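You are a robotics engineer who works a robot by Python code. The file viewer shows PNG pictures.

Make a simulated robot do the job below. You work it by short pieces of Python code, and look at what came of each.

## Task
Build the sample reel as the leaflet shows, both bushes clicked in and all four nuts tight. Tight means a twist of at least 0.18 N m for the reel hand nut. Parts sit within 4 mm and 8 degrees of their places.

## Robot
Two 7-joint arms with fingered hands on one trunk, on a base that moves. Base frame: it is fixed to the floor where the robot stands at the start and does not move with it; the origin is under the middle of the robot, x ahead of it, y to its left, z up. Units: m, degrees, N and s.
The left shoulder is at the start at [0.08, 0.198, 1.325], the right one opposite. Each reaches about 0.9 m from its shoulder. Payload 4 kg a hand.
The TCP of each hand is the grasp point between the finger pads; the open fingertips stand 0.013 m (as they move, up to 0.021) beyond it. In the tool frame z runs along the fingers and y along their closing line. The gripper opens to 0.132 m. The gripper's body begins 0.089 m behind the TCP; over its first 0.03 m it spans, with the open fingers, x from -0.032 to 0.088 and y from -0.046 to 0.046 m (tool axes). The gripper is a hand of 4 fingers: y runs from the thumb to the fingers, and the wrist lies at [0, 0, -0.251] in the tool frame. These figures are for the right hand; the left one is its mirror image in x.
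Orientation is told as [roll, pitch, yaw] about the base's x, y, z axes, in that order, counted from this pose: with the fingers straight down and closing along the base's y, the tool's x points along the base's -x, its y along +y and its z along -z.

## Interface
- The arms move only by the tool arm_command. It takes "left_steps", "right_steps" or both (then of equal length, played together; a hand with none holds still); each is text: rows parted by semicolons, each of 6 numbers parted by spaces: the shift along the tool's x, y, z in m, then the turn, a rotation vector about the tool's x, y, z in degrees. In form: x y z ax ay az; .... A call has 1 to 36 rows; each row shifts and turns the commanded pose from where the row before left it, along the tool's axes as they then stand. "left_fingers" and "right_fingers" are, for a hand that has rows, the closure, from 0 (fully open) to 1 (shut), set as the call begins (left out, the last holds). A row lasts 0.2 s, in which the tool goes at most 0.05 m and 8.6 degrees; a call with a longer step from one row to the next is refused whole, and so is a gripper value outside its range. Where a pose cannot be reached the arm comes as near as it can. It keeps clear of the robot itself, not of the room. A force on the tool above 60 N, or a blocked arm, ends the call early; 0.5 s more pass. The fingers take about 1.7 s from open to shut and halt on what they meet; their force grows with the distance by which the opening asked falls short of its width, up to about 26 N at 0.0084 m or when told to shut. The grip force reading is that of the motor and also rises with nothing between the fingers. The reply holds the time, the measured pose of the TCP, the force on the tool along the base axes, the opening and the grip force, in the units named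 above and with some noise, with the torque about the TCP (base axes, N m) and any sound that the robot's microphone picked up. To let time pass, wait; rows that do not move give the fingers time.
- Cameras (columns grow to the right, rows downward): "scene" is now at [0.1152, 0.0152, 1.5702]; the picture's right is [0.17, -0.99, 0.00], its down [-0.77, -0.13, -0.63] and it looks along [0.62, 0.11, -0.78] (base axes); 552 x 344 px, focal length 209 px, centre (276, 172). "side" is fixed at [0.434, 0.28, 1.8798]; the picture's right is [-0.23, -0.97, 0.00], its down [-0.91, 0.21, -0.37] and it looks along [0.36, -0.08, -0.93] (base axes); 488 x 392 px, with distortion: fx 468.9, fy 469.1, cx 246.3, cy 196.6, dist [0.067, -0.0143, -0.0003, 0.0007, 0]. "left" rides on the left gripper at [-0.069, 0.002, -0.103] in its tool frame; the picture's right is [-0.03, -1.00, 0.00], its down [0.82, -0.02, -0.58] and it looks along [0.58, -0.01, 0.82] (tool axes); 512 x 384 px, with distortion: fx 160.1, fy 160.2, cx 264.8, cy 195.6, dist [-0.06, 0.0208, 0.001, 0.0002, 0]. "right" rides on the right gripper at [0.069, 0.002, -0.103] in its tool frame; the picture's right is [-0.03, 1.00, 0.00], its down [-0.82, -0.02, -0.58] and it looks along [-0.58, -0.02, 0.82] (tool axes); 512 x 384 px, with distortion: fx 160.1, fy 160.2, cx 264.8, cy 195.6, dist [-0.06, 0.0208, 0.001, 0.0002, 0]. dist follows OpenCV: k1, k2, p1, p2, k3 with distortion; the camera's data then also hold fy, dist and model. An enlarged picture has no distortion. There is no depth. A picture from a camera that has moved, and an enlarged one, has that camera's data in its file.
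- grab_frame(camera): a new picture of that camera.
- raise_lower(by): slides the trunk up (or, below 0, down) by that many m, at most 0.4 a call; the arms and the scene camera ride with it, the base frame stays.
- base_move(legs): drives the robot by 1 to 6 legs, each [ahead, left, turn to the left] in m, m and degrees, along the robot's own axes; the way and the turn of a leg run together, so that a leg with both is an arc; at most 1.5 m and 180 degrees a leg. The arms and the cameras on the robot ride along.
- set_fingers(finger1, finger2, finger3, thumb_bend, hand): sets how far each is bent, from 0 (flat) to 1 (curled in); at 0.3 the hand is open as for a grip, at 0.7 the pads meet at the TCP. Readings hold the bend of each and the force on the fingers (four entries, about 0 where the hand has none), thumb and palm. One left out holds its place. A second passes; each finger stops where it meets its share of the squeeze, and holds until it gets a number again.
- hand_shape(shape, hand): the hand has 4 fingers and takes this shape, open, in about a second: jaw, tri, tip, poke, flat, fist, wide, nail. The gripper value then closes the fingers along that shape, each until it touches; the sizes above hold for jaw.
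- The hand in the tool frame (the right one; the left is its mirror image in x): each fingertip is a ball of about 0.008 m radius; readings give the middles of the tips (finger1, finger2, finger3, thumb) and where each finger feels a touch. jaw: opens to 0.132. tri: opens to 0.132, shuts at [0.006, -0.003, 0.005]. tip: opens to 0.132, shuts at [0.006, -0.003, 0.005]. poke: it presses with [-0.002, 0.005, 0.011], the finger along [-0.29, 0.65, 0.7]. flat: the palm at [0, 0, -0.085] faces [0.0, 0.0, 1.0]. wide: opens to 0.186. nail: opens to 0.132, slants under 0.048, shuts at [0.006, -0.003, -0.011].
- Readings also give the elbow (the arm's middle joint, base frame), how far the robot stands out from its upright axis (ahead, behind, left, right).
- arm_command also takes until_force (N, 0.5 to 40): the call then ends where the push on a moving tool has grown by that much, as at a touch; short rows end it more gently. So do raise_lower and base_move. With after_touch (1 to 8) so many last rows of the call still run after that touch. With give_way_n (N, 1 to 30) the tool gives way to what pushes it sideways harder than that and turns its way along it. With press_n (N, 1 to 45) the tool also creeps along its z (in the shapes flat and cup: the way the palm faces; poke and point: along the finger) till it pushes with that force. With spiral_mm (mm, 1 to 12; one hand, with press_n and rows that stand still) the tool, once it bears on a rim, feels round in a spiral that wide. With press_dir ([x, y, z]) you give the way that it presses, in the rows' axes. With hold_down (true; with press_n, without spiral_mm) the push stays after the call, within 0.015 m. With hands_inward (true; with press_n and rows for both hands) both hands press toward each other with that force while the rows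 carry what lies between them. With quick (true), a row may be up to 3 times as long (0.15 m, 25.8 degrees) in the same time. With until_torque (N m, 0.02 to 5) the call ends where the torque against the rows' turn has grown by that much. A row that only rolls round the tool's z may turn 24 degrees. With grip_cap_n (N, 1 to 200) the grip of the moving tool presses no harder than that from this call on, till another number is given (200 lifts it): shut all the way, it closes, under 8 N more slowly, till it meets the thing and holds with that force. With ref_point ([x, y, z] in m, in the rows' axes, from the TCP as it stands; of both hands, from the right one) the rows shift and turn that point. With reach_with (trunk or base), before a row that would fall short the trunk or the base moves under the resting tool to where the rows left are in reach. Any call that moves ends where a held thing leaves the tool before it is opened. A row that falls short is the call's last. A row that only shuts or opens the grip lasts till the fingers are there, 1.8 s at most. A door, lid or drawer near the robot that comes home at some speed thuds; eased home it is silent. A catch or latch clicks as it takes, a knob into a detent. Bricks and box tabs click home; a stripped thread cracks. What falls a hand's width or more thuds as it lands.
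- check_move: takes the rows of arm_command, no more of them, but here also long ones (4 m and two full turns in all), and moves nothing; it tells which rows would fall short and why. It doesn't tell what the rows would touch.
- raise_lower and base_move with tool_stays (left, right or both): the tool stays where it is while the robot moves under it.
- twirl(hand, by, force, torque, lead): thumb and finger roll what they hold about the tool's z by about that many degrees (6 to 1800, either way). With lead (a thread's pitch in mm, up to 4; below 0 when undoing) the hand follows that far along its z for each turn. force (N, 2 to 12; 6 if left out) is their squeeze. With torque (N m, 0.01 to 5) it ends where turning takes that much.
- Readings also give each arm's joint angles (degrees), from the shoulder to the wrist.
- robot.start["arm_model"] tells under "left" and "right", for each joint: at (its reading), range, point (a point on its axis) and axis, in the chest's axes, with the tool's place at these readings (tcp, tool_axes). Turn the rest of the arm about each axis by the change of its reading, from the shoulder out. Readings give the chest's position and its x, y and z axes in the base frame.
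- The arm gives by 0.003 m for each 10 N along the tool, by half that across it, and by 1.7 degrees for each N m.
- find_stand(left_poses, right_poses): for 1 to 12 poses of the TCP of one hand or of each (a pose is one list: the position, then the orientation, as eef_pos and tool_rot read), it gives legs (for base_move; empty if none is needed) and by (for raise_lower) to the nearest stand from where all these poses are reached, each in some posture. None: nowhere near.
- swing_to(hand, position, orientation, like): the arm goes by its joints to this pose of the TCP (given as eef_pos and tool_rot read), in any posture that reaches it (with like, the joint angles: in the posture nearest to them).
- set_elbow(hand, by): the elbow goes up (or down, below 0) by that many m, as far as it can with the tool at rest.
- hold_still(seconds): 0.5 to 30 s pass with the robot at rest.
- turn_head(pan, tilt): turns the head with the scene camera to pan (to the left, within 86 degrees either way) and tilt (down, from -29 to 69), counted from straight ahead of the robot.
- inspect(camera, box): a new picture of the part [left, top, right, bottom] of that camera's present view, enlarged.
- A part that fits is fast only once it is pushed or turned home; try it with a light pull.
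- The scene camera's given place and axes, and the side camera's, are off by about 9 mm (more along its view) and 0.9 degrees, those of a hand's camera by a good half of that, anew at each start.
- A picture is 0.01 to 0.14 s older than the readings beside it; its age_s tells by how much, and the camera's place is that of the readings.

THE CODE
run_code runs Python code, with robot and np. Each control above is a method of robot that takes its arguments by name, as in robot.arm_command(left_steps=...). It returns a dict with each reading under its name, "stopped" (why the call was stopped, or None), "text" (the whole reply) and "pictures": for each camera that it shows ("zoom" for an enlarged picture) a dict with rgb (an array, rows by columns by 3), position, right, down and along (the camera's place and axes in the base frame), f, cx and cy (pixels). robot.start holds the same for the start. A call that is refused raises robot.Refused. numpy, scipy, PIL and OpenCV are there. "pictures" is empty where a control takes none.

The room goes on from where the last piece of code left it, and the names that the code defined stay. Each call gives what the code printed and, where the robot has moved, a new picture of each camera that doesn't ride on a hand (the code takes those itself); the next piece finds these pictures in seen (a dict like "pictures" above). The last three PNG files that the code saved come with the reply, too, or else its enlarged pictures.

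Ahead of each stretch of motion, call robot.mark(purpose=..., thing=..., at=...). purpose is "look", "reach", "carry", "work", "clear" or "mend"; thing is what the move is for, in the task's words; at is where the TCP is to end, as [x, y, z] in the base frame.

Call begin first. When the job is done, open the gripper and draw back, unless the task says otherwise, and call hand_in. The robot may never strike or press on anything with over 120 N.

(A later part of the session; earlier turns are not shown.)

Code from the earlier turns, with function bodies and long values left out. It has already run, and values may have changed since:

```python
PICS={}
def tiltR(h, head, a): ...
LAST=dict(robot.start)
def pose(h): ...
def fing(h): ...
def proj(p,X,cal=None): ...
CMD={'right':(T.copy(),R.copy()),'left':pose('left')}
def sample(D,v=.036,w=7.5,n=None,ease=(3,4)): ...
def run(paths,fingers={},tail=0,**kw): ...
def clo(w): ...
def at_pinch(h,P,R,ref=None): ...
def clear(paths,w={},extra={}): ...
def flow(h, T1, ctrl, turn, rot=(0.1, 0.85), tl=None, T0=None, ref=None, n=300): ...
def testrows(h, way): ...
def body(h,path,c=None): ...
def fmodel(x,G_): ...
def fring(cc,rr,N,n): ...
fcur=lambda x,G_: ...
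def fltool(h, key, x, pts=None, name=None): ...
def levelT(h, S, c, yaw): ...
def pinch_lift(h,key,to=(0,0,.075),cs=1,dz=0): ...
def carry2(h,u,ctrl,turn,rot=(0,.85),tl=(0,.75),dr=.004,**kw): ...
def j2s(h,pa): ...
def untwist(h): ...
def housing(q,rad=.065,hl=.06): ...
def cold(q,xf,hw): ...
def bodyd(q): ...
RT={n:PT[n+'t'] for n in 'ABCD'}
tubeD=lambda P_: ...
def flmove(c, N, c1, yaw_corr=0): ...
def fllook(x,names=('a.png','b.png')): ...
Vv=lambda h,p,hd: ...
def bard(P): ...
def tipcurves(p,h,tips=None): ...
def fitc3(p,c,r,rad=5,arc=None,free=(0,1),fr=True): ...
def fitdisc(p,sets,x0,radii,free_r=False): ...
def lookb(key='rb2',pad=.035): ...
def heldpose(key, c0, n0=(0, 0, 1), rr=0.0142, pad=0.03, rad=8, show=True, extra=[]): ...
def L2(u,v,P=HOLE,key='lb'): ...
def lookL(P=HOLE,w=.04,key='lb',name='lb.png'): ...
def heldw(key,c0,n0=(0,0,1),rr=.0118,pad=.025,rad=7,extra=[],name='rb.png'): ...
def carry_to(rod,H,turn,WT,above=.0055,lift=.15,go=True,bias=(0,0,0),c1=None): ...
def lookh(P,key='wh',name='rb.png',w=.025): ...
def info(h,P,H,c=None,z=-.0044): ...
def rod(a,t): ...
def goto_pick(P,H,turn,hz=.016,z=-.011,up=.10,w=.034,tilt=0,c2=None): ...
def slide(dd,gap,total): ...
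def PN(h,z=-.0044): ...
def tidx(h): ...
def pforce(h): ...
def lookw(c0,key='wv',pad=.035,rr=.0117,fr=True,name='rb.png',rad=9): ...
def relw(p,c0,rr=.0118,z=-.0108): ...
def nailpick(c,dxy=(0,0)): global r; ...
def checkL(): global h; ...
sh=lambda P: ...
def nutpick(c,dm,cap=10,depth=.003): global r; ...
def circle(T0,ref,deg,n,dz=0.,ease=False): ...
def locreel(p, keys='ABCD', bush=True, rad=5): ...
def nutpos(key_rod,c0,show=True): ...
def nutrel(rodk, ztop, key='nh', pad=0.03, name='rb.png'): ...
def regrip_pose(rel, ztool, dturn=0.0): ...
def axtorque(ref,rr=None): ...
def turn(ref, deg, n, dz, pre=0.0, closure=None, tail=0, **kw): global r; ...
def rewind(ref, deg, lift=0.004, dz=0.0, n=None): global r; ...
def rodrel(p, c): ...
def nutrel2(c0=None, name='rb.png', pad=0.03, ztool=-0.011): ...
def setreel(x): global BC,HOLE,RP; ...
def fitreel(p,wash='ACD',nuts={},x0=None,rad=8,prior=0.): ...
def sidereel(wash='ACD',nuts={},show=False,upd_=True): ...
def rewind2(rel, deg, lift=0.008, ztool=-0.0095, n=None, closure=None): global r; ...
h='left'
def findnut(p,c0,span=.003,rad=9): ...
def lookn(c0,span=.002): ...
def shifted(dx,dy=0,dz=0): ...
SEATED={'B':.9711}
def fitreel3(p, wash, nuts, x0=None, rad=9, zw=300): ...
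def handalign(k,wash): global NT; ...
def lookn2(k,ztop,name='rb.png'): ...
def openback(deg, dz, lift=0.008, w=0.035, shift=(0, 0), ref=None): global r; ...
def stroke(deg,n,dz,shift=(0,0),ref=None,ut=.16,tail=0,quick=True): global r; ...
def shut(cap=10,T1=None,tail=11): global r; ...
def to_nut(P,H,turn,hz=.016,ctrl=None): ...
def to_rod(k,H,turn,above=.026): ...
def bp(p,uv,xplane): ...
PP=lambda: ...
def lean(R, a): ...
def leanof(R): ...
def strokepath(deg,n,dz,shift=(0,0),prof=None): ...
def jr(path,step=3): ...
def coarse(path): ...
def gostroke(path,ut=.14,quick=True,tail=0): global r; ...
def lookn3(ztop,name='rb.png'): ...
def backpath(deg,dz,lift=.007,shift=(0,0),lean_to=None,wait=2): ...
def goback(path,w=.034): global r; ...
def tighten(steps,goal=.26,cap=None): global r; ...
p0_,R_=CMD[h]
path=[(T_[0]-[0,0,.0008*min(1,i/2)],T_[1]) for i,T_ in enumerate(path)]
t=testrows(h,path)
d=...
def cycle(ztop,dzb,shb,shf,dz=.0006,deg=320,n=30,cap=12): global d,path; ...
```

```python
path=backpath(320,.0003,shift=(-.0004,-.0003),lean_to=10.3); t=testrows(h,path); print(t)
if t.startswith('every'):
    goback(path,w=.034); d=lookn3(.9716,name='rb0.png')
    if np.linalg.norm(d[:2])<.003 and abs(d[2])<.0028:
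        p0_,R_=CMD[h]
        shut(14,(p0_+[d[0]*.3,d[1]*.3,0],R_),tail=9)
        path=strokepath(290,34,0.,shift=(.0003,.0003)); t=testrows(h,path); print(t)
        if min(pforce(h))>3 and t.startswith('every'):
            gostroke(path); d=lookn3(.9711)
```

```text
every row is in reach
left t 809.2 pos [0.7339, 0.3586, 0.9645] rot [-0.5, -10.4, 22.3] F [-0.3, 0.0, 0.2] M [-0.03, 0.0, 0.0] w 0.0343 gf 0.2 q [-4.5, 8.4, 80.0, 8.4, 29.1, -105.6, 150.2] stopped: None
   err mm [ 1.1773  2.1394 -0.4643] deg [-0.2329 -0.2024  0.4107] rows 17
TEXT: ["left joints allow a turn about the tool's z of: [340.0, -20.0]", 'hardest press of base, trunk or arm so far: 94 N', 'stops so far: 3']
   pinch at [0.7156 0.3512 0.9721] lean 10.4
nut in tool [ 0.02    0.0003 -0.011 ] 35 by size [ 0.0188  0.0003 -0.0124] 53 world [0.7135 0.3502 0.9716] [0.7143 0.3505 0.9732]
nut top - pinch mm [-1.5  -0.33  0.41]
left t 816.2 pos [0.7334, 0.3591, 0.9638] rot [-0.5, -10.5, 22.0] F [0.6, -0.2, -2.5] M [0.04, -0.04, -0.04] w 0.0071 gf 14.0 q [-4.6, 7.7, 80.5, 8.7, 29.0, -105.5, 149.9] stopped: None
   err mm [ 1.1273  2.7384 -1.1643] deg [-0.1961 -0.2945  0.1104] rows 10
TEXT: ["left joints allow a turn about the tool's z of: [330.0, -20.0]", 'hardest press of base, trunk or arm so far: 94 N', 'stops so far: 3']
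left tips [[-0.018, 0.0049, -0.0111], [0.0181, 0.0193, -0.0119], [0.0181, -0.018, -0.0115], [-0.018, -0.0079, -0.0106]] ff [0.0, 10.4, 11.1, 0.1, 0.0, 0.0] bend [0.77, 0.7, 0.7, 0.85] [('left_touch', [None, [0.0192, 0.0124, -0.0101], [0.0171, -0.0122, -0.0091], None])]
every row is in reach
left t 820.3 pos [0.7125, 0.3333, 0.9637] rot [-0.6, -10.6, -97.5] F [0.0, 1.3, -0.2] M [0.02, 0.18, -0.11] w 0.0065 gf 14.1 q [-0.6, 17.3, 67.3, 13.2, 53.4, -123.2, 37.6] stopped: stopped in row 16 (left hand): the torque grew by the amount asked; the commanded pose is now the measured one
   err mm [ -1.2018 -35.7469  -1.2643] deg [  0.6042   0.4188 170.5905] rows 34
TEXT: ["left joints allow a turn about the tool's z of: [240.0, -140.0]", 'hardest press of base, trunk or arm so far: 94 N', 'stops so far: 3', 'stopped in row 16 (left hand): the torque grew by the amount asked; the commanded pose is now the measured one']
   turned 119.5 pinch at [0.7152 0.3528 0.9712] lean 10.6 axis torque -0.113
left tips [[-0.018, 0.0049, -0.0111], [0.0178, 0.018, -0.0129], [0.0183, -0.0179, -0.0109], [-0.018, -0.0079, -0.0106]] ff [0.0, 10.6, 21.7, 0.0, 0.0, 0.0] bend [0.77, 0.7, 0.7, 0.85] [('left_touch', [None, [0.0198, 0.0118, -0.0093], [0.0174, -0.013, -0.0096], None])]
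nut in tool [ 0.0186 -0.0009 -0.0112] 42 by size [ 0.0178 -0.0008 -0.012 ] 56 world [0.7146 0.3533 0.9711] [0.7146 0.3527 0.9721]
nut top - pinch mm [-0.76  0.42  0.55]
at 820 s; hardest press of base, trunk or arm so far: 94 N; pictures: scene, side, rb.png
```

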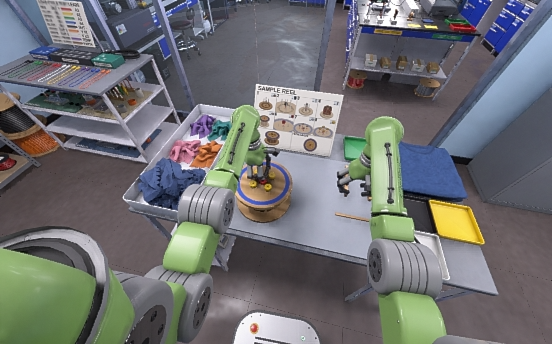

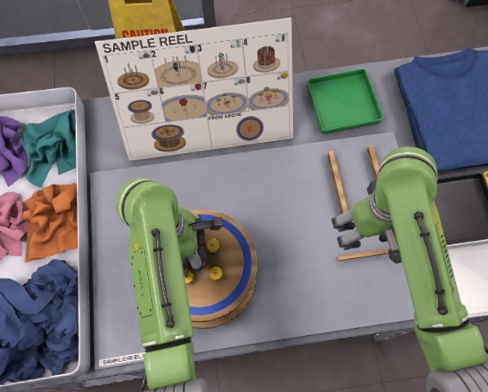

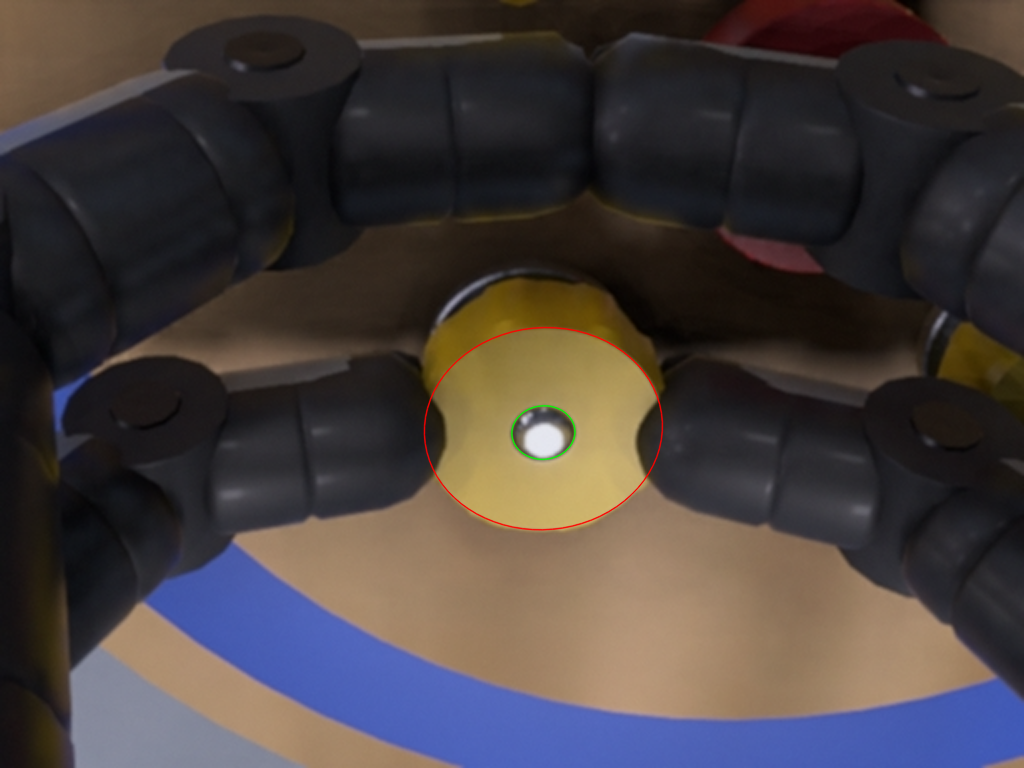

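```python
p0_,R_=CMD[h]
robot.mark(purpose='mend',thing='reel hand nut',at=list(p0_+[0,0,.0015]))
r=run({h:[CMD[h]]*3+[(p0_+[0,0,z],R_) for z in (.001,.0016)]},{h:1.0},grip_cap_n=1); fing(h)
path=strokepath(16,4,0.); 
robot.mark(purpose='work',thing='reel hand nut',at=list(path[-1][0]))
r=run({h:[path[0]]*4+path},{h:1.0},grip_cap_n=12); fing(h); T=pose(h); print('pinch',T[0]+T[1]@PP(),'torque',axtorque(PP()))
d=lookn3(.9712)
```

```text
left t 821.7 pos [0.713, 0.3319, 0.9644] rot [-0.2, -10.6, -97.5] F [0.1, 1.4, -1.6] M [-0.06, 0.0, 0.0] w 0.0082 gf 1.1 q [-0.6, 17.0, 67.7, 13.4, 53.4, -123.2, 37.8] stopped: None
   err mm [ 0.5 -1.4 -0.9] deg [-0.0513 -0.3898  0.0736] rows 4
TEXT: ["left joints allow a turn about the tool's z of: [240.0, -140.0]", 'hardest press of base, trunk or arm so far: 94 N', 'stops so far: 3']
left tips [[-0.018, 0.0049, -0.0111], [0.0173, 0.0187, -0.0115], [0.017, -0.0194, -0.0106], [-0.0177, -0.0086, -0.011]] ff [0.0, 0.8, 3.5, 0.1, 0.0, 0.1] bend [0.76, 0.69, 0.69, 0.6] [('left_touch', [None, [0.019, 0.0125, -0.0109], [0.018, -0.013, -0.0103], None])]
left t 823.7 pos [0.7069, 0.3334, 0.9646] rot [-0.3, -10.6, -113.5] F [-0.2, -0.2, -2.1] M [-0.04, -0.03, 0.02] w 0.0072 gf 11.5 q [-0.9, 19.4, 64.8, 13.6, 55.1, -127.3, 24.5] stopped: None
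   err mm [-0.3202 -1.3975 -0.7   ] deg [-0.1176 -0.2704  0.0552] rows 8
TEXT: ["left joints allow a turn about the tool's z of: [220.0, -150.0]", 'hardest press of base, trunk or arm so far: 94 N', 'stops so far: 3']
left tips [[-0.0182, 0.0034, -0.0113], [0.0178, 0.0185, -0.0123], [0.017, -0.0179, -0.0102], [-0.0173, -0.0075, -0.0108]] ff [0.0, 9.0, 9.2, 0.0, 0.0, 0.0] bend [0.77, 0.7, 0.7, 0.61] [('left_touch', [None, [0.0187, 0.0113, -0.0093], [0.018, -0.0124, -0.011], None])]
pinch [0.7148 0.3515 0.9721] torque 0.017971324665565072
nut in tool [ 0.0196 -0.0011 -0.0103] 44 by size [ 0.0187 -0.0009 -0.0114] 57 world [0.715  0.3537 0.9712] [0.7149 0.3529 0.9725]
nut top - pinch mm [-0.47  1.38 -0.38]
at 824 s; hardest press of base, trunk or arm so far: 94 N; pictures: scene, side, rb.png
```

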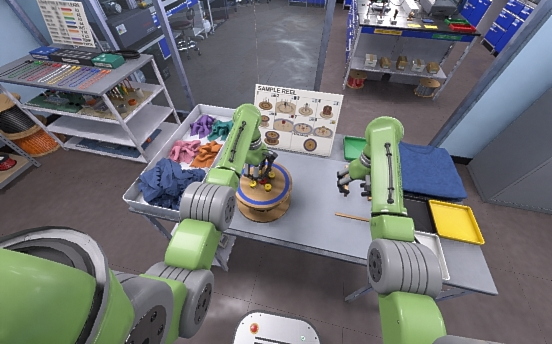

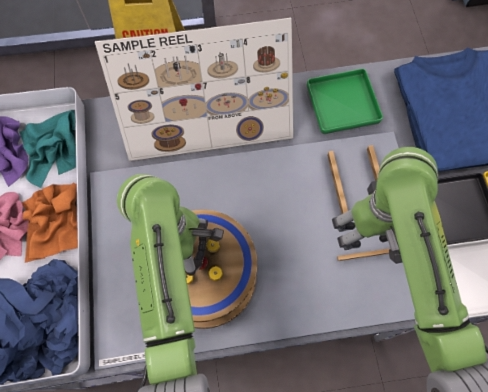

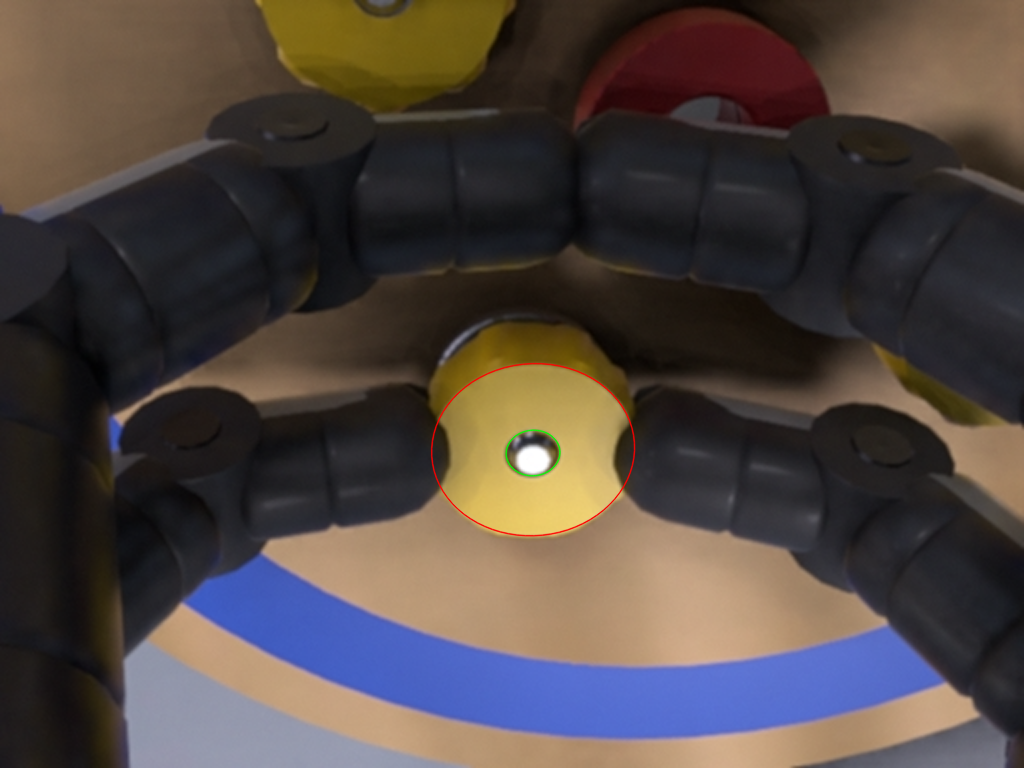

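```python
path=strokepath(56,11,0.)
h0=LAST[h+'_tool_rot'][2]
robot.mark(purpose='work',thing='reel hand nut',at=list(path[-1][0]))
r=run({h:path},{h:1.0},until_torque=.14,grip_cap_n=17); T=pose(h)
print('turned',(h0-LAST[h+'_tool_rot'][2])%360,'pinch',T[0]+T[1]@PP(),'torque',axtorque(PP())); fing(h)
d=lookn3(.9711)
```

```text
left t 826.7 pos [0.6937, 0.3482, 0.9652] rot [-0.7, -10.5, -169.2] F [-2.1, -0.3, -2.3] M [-0.03, 0.0, 0.08] w 0.0065 gf 16.5 q [-3.1, 24.6, 52.8, 23.4, 58.9, -143.9, -18.5] stopped: None
   err mm [-2.0807 -1.1528 -0.1   ] deg [ 0.1151 -0.0801  0.2817] rows 11
TEXT: ["left joints allow a turn about the tool's z of: [170.0, -200.0]", 'hardest press of base, trunk or arm so far: 94 N', 'stops so far: 3']
turned 55.69999999999999 pinch [0.7131 0.3518 0.9727] torque 0.07833782174778654
left tips [[-0.018, 0.0027, -0.0124], [0.0178, 0.0185, -0.0123], [0.017, -0.0179, -0.0102], [-0.0188, -0.0071, -0.0122]] ff [0.0, 12.9, 13.3, 0.0, 0.0, 0.0] bend [0.77, 0.7, 0.7, 0.86] [('left_touch', [None, [0.0194, 0.013, -0.008], [0.019, -0.0119, -0.0092], None])]
nut in tool [ 0.0195 -0.0006 -0.0094] 55 by size [ 0.0199 -0.0006 -0.009 ] 56 world [0.7151 0.3534 0.9711] [0.7154 0.3535 0.9706]
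nut top - pinch mm [ 1.2   0.84 -2.04]
at 827 s; hardest press of base, trunk or arm so far: 94 N; pictures: scene, side, rb.png
```

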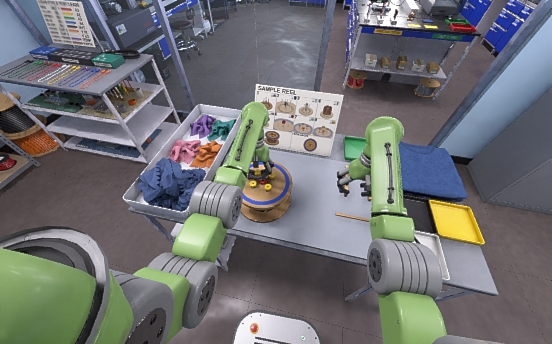

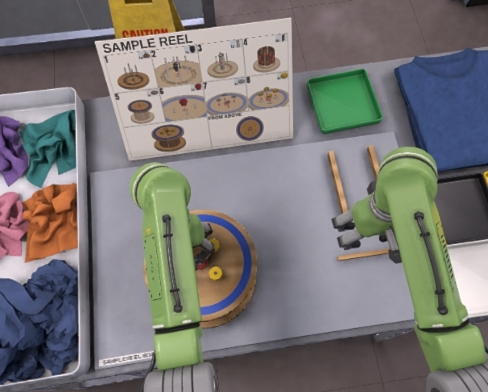

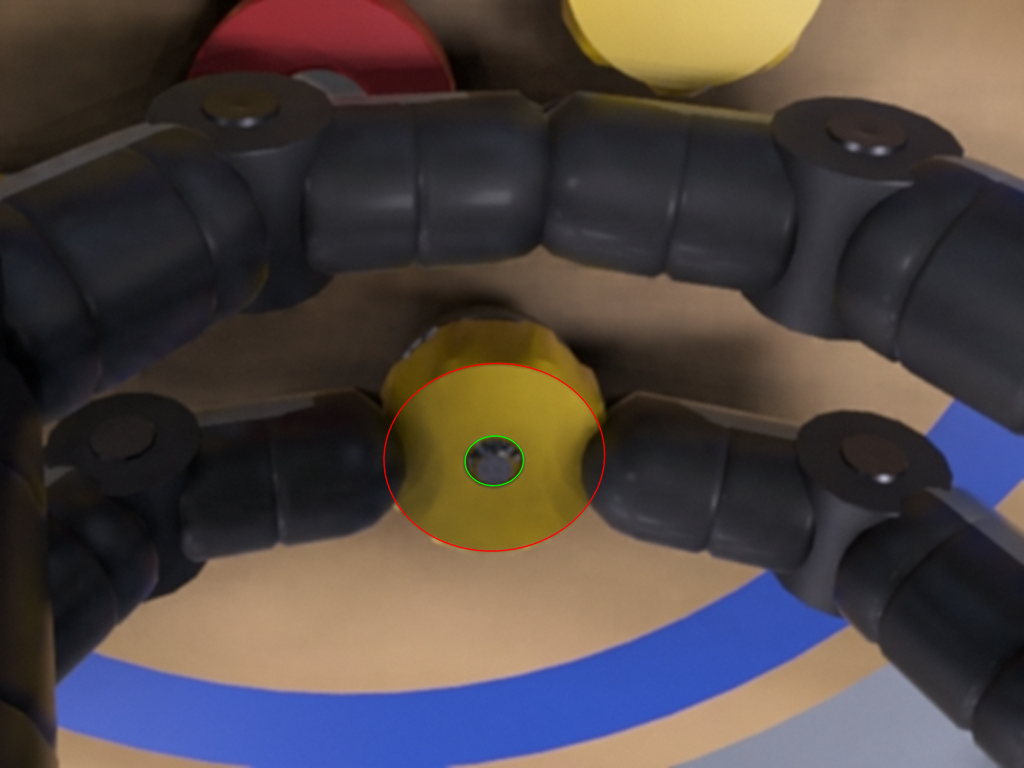

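```python
robot.mark(purpose='work',thing='reel hand nut',at=list(strokepath(22,1,0)[-1][0]))
for stp in [6,5,4,3,2.5,2.5,2]:
    v=tighten([stp],.26); ff=LAST[h+'_finger forces']
    if v[-1]>.26 or abs(ff[1]-ff[2])>4 or max(ff[0],ff[4])>.6 or r['stopped']: break
fing(h); T=pose(h); print('pinch',T[0]+T[1]@PP())
d=lookn3(.9711)
```

```text
827.7 yaw -175.3 axis torque 0.113 M [-0.01, 0.0, 0.11] F [-1.9, -0.3, -0.7] ff [0.0, 13.1, 13.4, 0.0, 0.0, 0.1] []
828.5 yaw 179.6 axis torque 0.108 M [-0.01, -0.02, 0.11] F [-0.8, 0.1, -1.1] ff [0.0, 13.1, 13.8, 0.0, 0.1, 0.1] []
829.5 yaw 175.6 axis torque 0.104 M [0.02, 0.07, 0.11] F [-2.2, 0.5, -3.1] ff [0.0, 12.9, 13.3, 0.0, 0.0, 0.0] []
830.2 yaw 172.7 axis torque 0.136 M [-0.01, 0.0, 0.13] F [-1.7, -0.1, -0.8] ff [0.0, 13.4, 13.5, 0.1, 0.0, 0.0] []
830.7 yaw 170.2 axis torque 0.112 M [0.0, -0.01, 0.13] F [-0.9, 1.1, -0.8] ff [0.1, 13.8, 13.4, 0.0, 0.0, 0.1] []
831.3 yaw 167.9 axis torque 0.15 M [0.02, 0.0, 0.17] F [-2.1, 1.5, -0.5] ff [0.0, 13.1, 14.2, 0.0, 0.1, 0.1] []
831.8 yaw 165.9 axis torque 0.158 M [-0.05, 0.0, 0.15] F [-0.5, -0.3, -0.7] ff [0.0, 14.1, 13.9, 0.0, 0.0, 0.0] []
left tips [[-0.018, 0.0027, -0.0124], [0.0178, 0.0185, -0.0123], [0.0177, -0.0181, -0.0105], [-0.0188, -0.0071, -0.0122]] ff [0.0, 14.1, 13.9, 0.0, 0.0, 0.0] bend [0.77, 0.7, 0.7, 0.86] [('left_touch', [None, [0.0162, 0.0132, -0.0065], [0.02, -0.0118, -0.0089], None])]
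pinch [0.7147 0.3528 0.9724]
nut in tool [ 0.0194 -0.0005 -0.0096] 53 by size [ 0.0197 -0.0006 -0.0093] 58 world [0.7162 0.3531 0.9711] [0.7164 0.3531 0.9707]
nut top - pinch mm [ 1.33  0.24 -1.8 ]
at 832 s; hardest press of base, trunk or arm so far: 94 N; pictures: scene, side, rb.png
```

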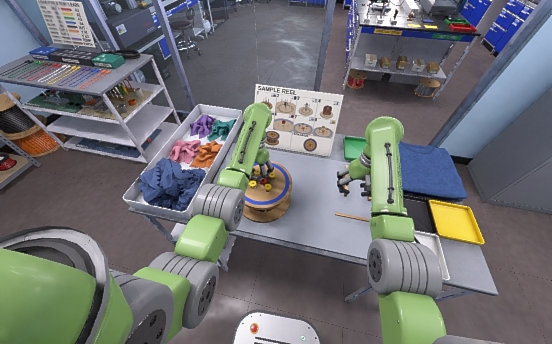

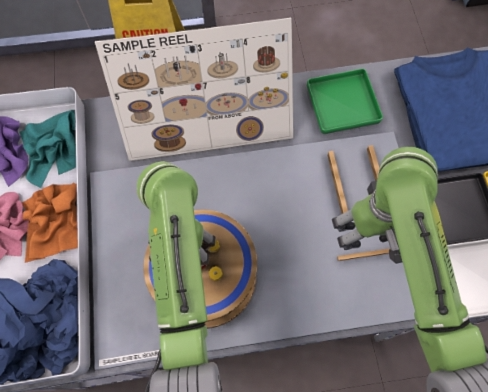

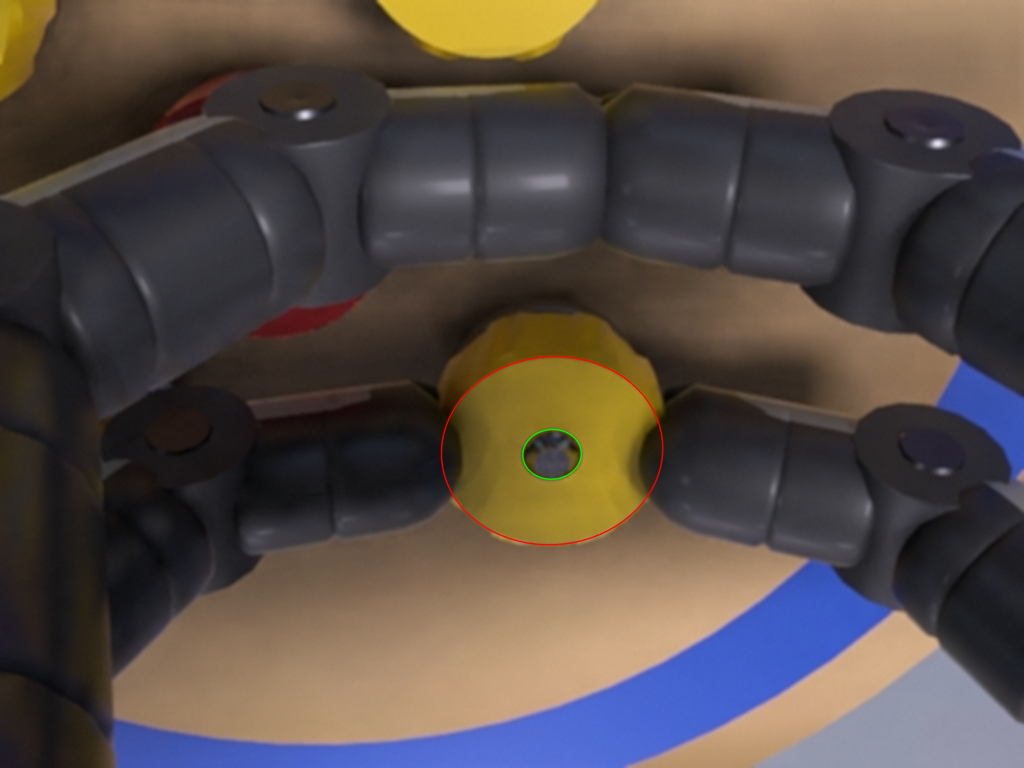

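```python
robot.mark(purpose='work',thing='reel hand nut',at=list(strokepath(25,1,0)[-1][0]))
vs=[]
for stp in [8,6,5,4,3,3,3]:
    v=tighten([stp],.26); ff=LAST[h+'_finger forces']; vs+=v
    if v[-1]>.27 or (len(vs)>1 and np.mean(vs[-2:])>.245) or abs(ff[1]-ff[2])>4 or max(ff[0],ff[4])>.6 or r['stopped']: break
fing(h); T=pose(h); print('pinch',T[0]+T[1]@PP())
d=lookn3(.9711)
```

```text
833.3 yaw 157.4 axis torque 0.166 M [0.02, -0.01, 0.15] F [0.0, -0.9, -0.3] ff [0.0, 14.8, 13.4, 0.0, 0.1, 0.0] []
834.3 yaw 151.9 axis torque 0.283 M [-0.02, 0.0, 0.26] F [-1.7, -0.4, 0.4] ff [0.0, 15.3, 14.7, 0.1, 0.0, 0.0] []
left tips [[-0.018, 0.0027, -0.0124], [0.0178, 0.0185, -0.0123], [0.0185, -0.018, -0.0111], [-0.0188, -0.0071, -0.0122]] ff [0.0, 15.3, 14.7, 0.1, 0.0, 0.0] bend [0.77, 0.7, 0.7, 0.86] [('left_touch', [None, [0.0165, 0.0129, -0.0064], [0.0213, -0.0118, -0.0077], None])]
pinch [0.7139 0.3538 0.9734]
nut in tool [ 0.0197 -0.0003 -0.0097] 56 by size [ 0.0195 -0.0003 -0.0099] 53 world [0.716  0.3528 0.9711] [0.7158 0.3528 0.9714]
nut top - pinch mm [ 1.32 -0.37 -1.48]
at 834 s; hardest press of base, trunk or arm so far: 94 N; pictures: scene, side, rb.png
```

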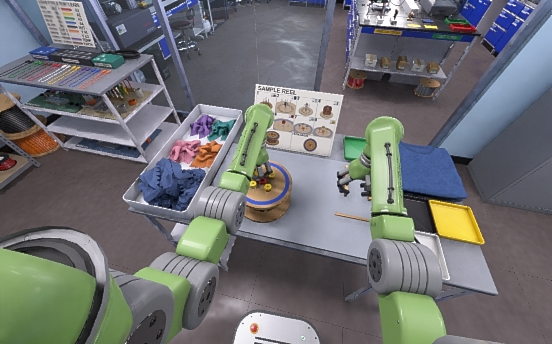

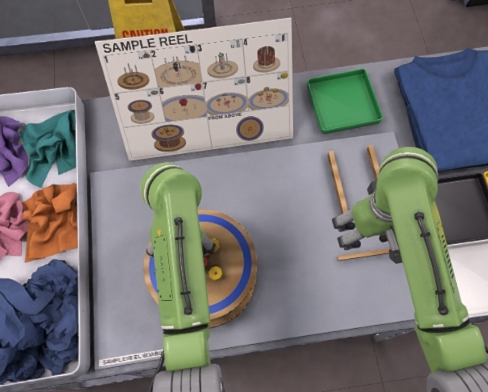

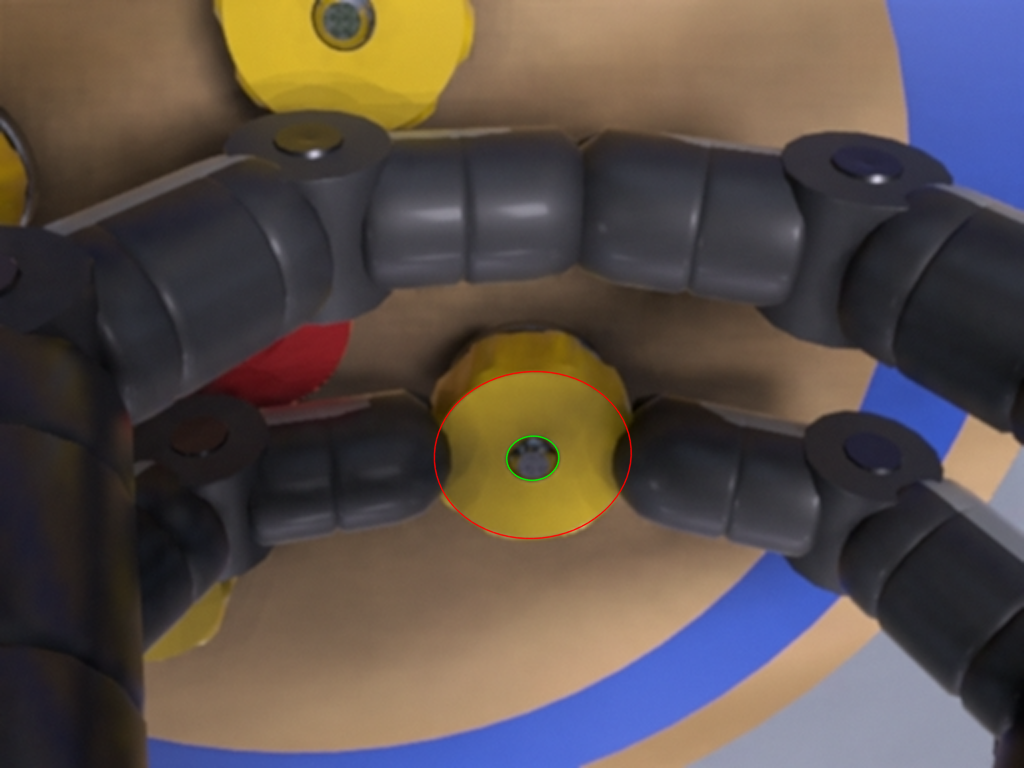

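```python
vs=[.283]
for stp in [3,3,2.5,2.5,2.5]:
    v=tighten([stp],.26); ff=LAST[h+'_finger forces']; vs+=v
    if (len(vs)>2 and np.mean(vs[-2:])>.245) or v[-1]>.31 or abs(ff[1]-ff[2])>4 or max(ff[0],ff[4])>.6 or r['stopped']: break
fing(h); T=pose(h); print('pinch',T[0]+T[1]@PP())
d=lookn3(.9711)
```

```text
837.1 yaw 149.0 axis torque 0.243 M [0.02, -0.01, 0.27] F [-1.0, 2.2, 1.6] ff [0.0, 15.3, 16.6, 0.0, 0.1, 0.0] []
837.9 yaw 146.0 axis torque 0.253 M [0.0, -0.02, 0.27] F [-2.4, 2.7, -0.8] ff [0.0, 15.8, 16.9, 0.1, 0.0, 0.0] []
left tips [[-0.018, 0.0027, -0.0124], [0.0178, 0.0185, -0.0123], [0.0185, -0.018, -0.0111], [-0.0188, -0.0071, -0.0122]] ff [0.0, 15.8, 16.9, 0.1, 0.0, 0.0] bend [0.77, 0.7, 0.7, 0.86] [('left_touch', [None, [0.0174, 0.013, -0.0058], [0.0215, -0.0134, -0.006], None])]
pinch [0.7122 0.3516 0.9732]
nut in tool [ 0.0202 -0.0006 -0.0094] 48 by size [ 0.0204 -0.0006 -0.0091] 50 world [0.7154 0.3518 0.9711] [0.7156 0.3517 0.9708]
nut top - pinch mm [ 1.94 -0.61 -2.09]
at 838 s; hardest press of base, trunk or arm so far: 94 N; pictures: scene, side, rb.png
```

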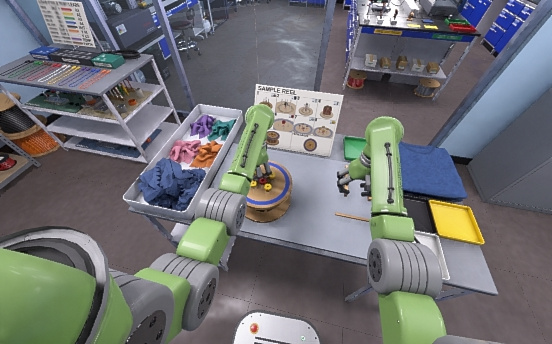

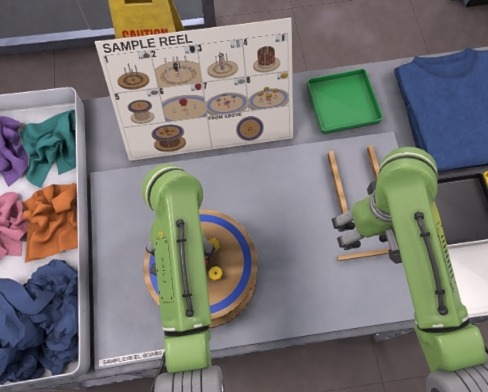

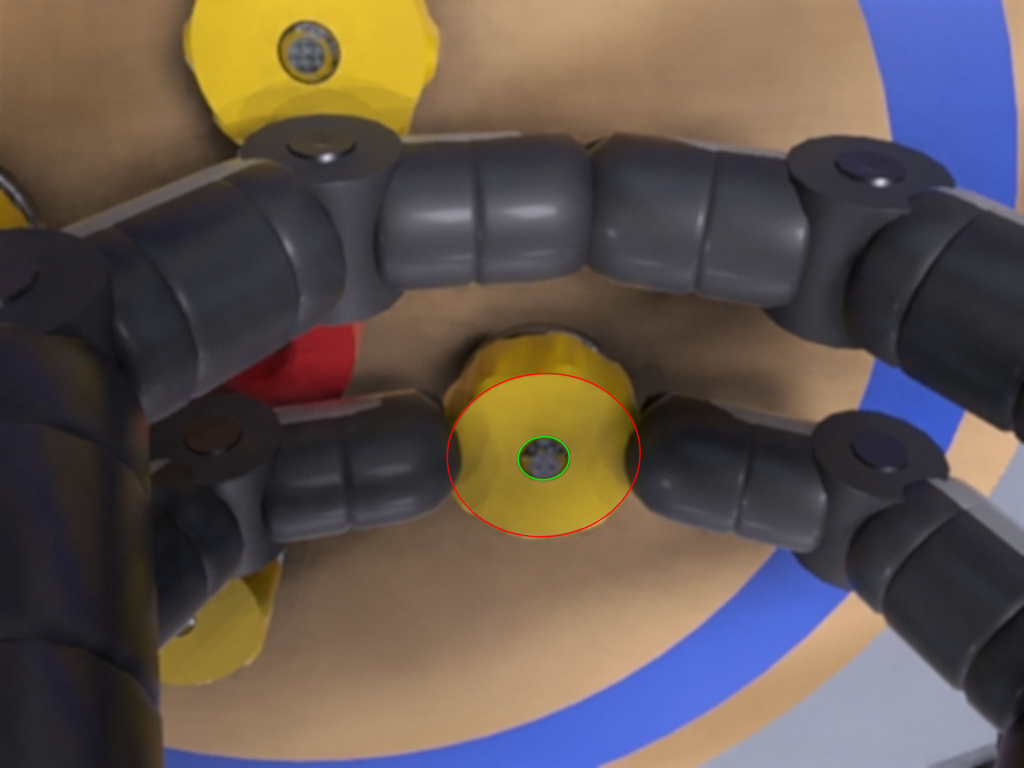

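```python
ps_725=PICS['ns']
p0_,R_=CMD[h]
robot.mark(purpose='clear',thing='reel hand nut',at=list(p0_+[0,0,.004]))
r=run({h:[CMD[h]]*3+[(p0_+[0,0,z],R_) for z in (.002,.004)]},{h:1.0},grip_cap_n=1); fing(h)
SEATED['A']=.9711
ref=PP(); cur=CMD[h][0]+CMD[h][1]@ref
T1=at_pinch(h,(0.70,0.52,1.035),tiltR(h,-190,0),ref)
D=flow(h,T1,[cur+[0,0,.04],cur+[0,.02,.055],np.array([.705,.45,1.035])],24,rot=(.3,.9),ref=ref)
path=sample(D,v=.036,w=8,ease=(4,3))
print(len(path),testrows(h,path)); body(h,path); clear({h:path[2:]},{h:.05})
print(np.round([T_[0]+T_[1]@ref for T_ in path],3))
```

```text
left t 839.3 pos [0.6986, 0.3631, 0.9696] rot [-0.7, -10.1, 145.5] F [0.5, 1.2, 0.1] M [0.01, -0.01, 0.04] w 0.0078 gf 1.4 q [-5.0, 23.7, 46.5, 34.6, 54.7, -148.8, -60.5] stopped: None
   err mm [-0.4043 -0.9948  0.3   ] deg [-0.2021 -0.4678 -0.018 ] rows 4
TEXT: ["left joints allow a turn about the tool's z of: [120.0, -240.0]", 'hardest press of base, trunk or arm so far: 94 N', 'stops so far: 3']
left tips [[-0.0187, 0.0044, -0.011], [0.0174, 0.0183, -0.0111], [0.0185, -0.018, -0.0111], [-0.019, -0.0087, -0.0114]] ff [0.0, 0.2, 1.7, 0.0, 0.1, 0.0] bend [0.76, 0.7, 0.69, 0.6] [('left_touch', [None, None, [0.0222, -0.0127, -0.0049], None])]
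11 every row is in reach
left upper arm margin mm: likely [170. 170. 170. 167. 166. 157. 144. 132. 129. 132. 131.] worst [166. 166. 166. 167. 162. 153. 136. 128. 125. 123. 127.]
left wrist range [  53. -147.  -63.] [  55. -138.  -57.] end [  16.   14.   73.   22.   53. -138.  -63.]
clear mm {('l', 'rods'): (5, 0, 14), ('l', 'top'): (13, 0, 0), ('l', 'staves'): (18, 0, 7)} rows 8
[[0.715 0.353 0.977]
 [0.715 0.353 0.981]
 [0.715 0.354 0.993]
 [0.715 0.364 1.01 ]
 [0.713 0.386 1.023]
 [0.71  0.41  1.029]
 [0.707 0.439 1.032]
 [0.704 0.472 1.034]
 [0.702 0.499 1.035]
 [0.7   0.515 1.035]
 [0.7   0.52  1.035]]
at 839 s; hardest press of base, trunk or arm so far: 94 N; pictures: scene, side
```

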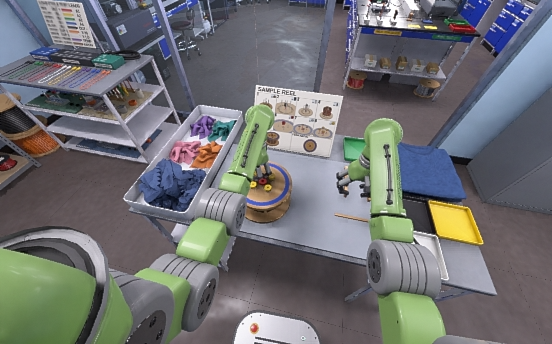

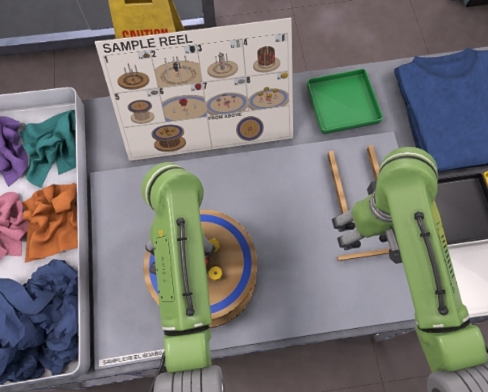

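```python
robot.mark(purpose='clear',thing='reel hand nut',at=list(path[-1][0]))
r=run({h:[path[0]]+path},{h:clo(.044)},grip_cap_n=12)
x=sidereel('',SEATED,show=True,upd_=False)
ps_new=PICS['ns']
import cv2
from PIL import Image
def topview(p,k,z=.9705,s=.019,n=300):
    g=np.linspace(-s,s,n); X,Y=np.meshgrid(g,g); P=np.c_[RT[k][0]-Y.ravel(),RT[k][1]-X.ravel(),np.full(n*n,z)]
    uv=proj(p,P).reshape(n,n,2).astype(np.float32); return cv2.remap(p['rgb'],uv[...,0],uv[...,1],cv2.INTER_CUBIC)
im=np.vstack([np.hstack([topview(p_,k) for k in 'ABCD']) for p_ in (ps_725,ps_new)])
Image.fromarray(im).save('cmp.png')
```

```text
left t 843.3 pos [0.6814, 0.5225, 1.025] rot [0.0, 0.4, 169.6] F [-0.3, -0.5, 0.7] M [0.0, 0.0, -0.01] w 0.0431 gf 0.0 q [15.9, 13.7, 64.6, 35.1, 60.6, -148.3, -55.5] stopped: None
   err mm [-0.8735 -0.6257  1.    ] deg [-0.0708 -0.3937 -0.4   ] rows 11
TEXT: ["left joints allow a turn about the tool's z of: [130.0, -240.0]", 'hardest press of base, trunk or arm so far: 94 N', 'stops so far: 3']
reel shift mm [-0.51 -2.63] turn deg -1.54 inl 253 / 360
at 843 s; hardest press of base, trunk or arm so far: 94 N; pictures: scene, side, sb.png, cmp.png
```

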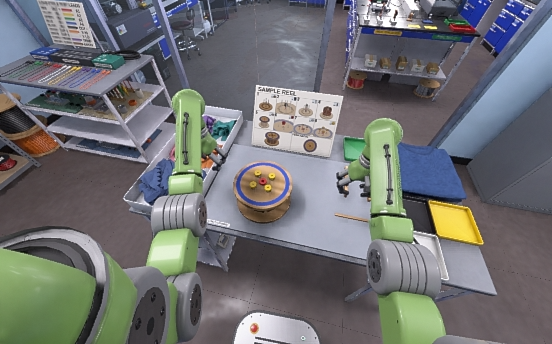

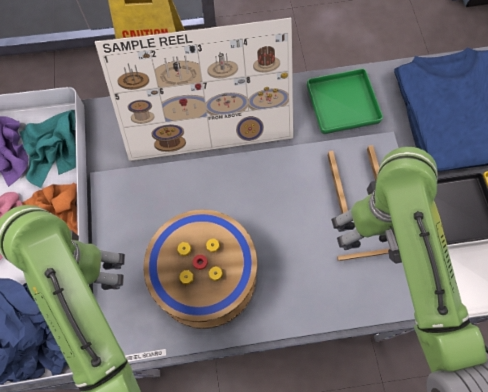

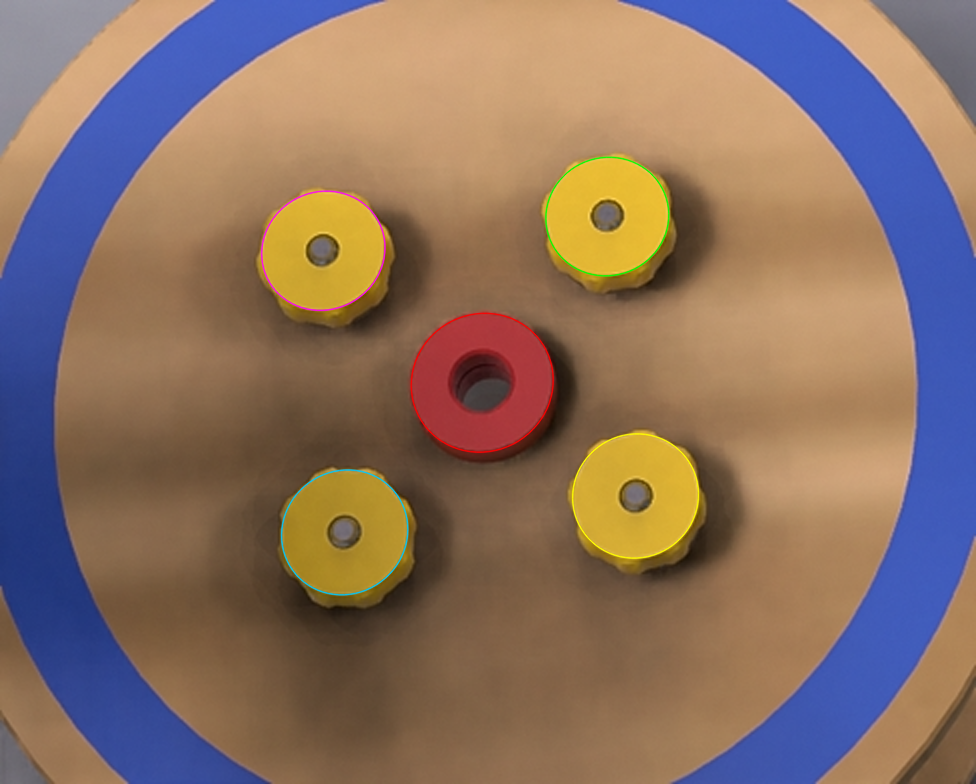

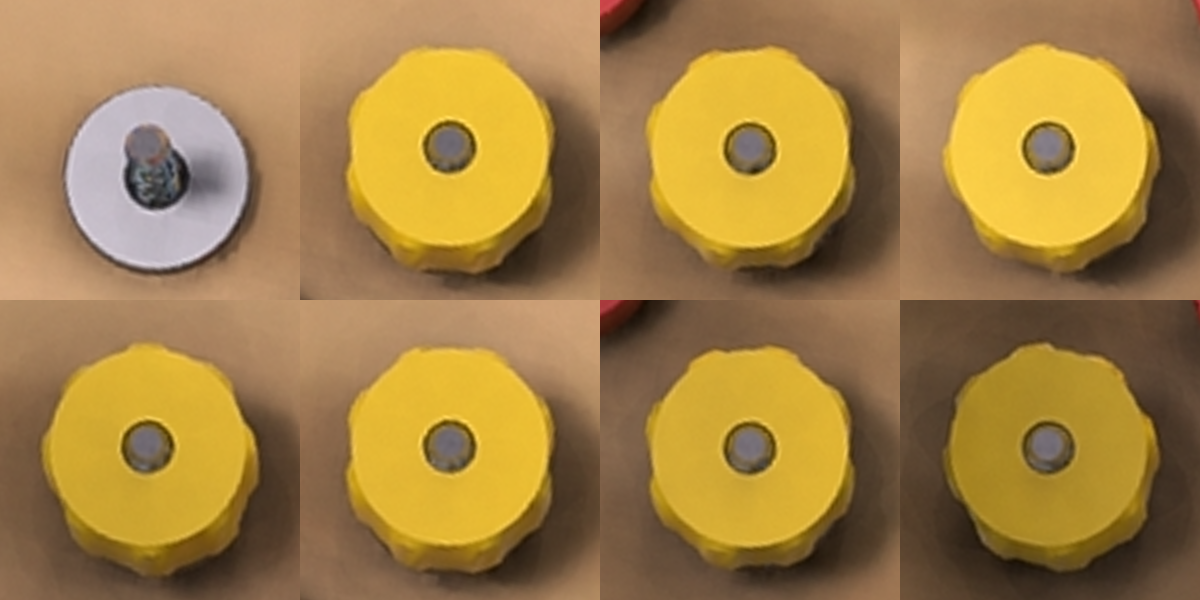

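```python
z1=robot.inspect(camera='scene',box=[222,150,306,232])['pictures']['zoom']['rgb']
z2=robot.inspect(camera='side',box=[90,15,300,165])['pictures']['zoom']['rgb']
z3=robot.inspect(camera='side',box=[125,195,280,340])['pictures']['zoom']['rgb']
for i,z_ in enumerate((z1,z2,z3)):
    Image.fromarray(z_).resize((z_.shape[1]*2,z_.shape[0]*2),Image.LANCZOS).save(f'fin{i}.png')
```

```text
at 843 s; hardest press of base, trunk or arm so far: 94 N; pictures: fin0.png, fin1.png, fin2.png
```

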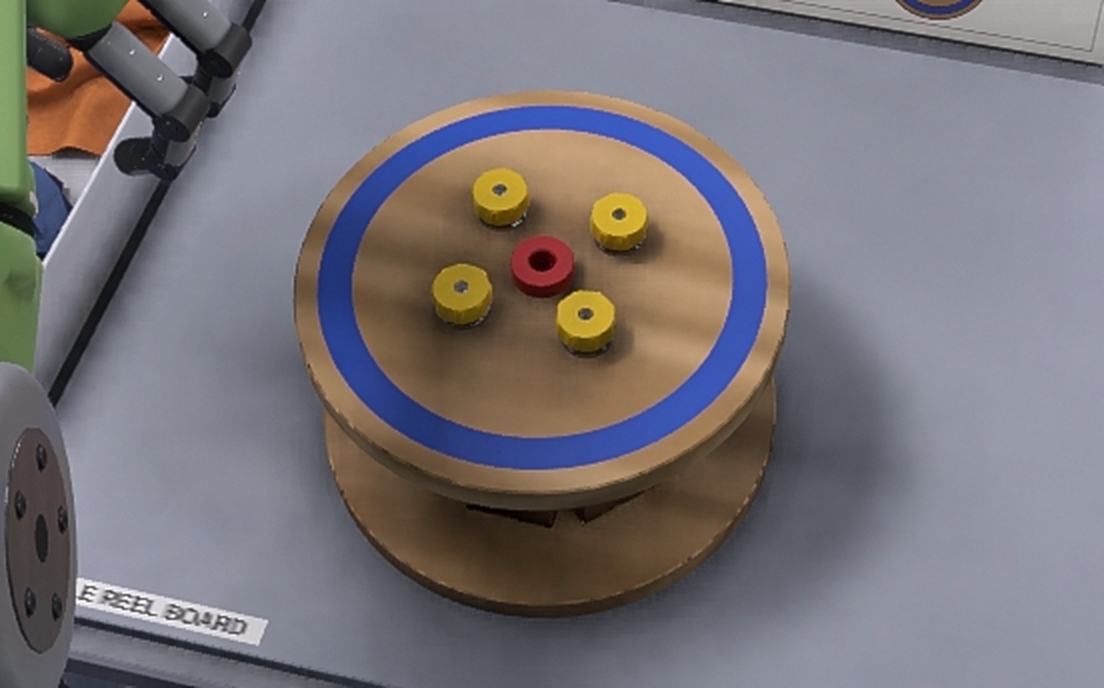

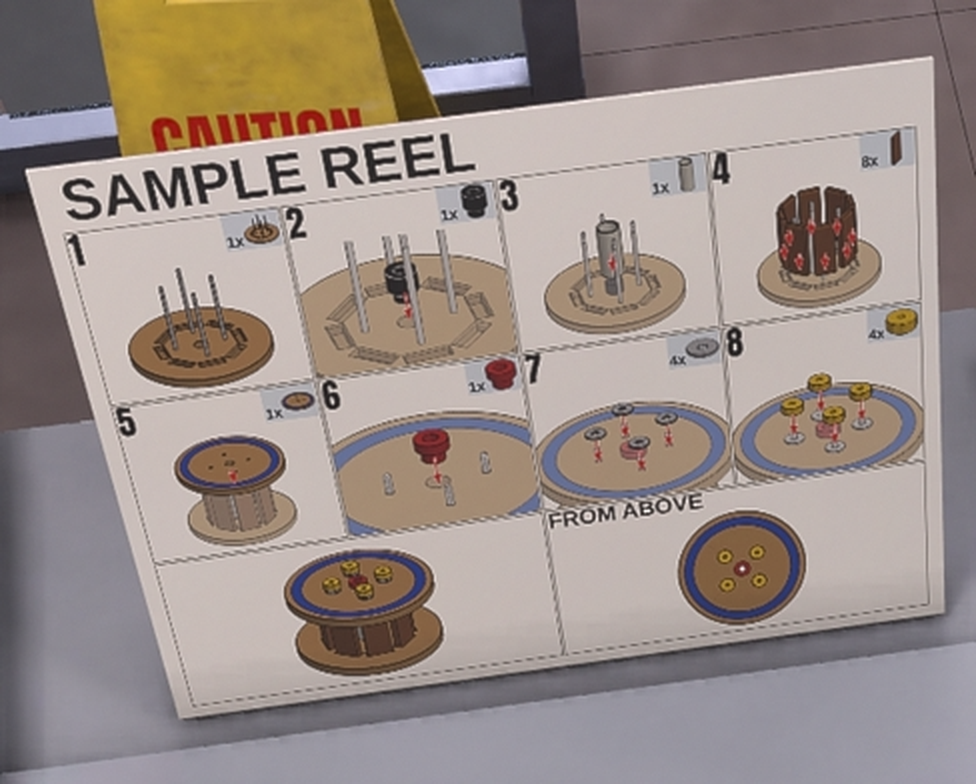

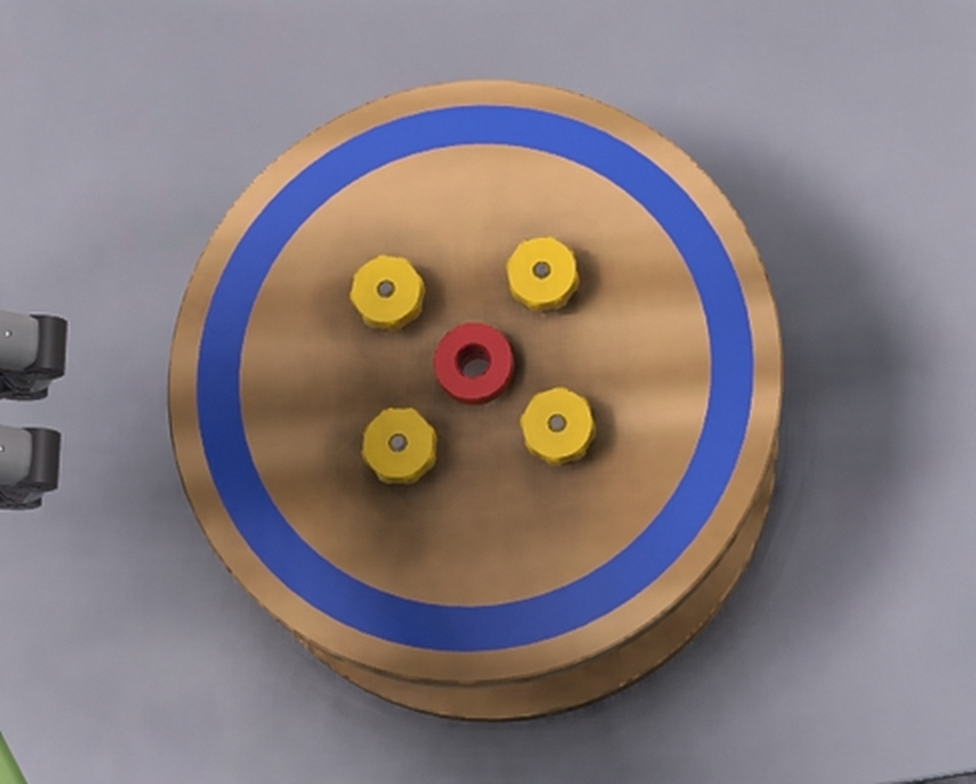

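Request:
hand_in()

```text
Handed in.
```

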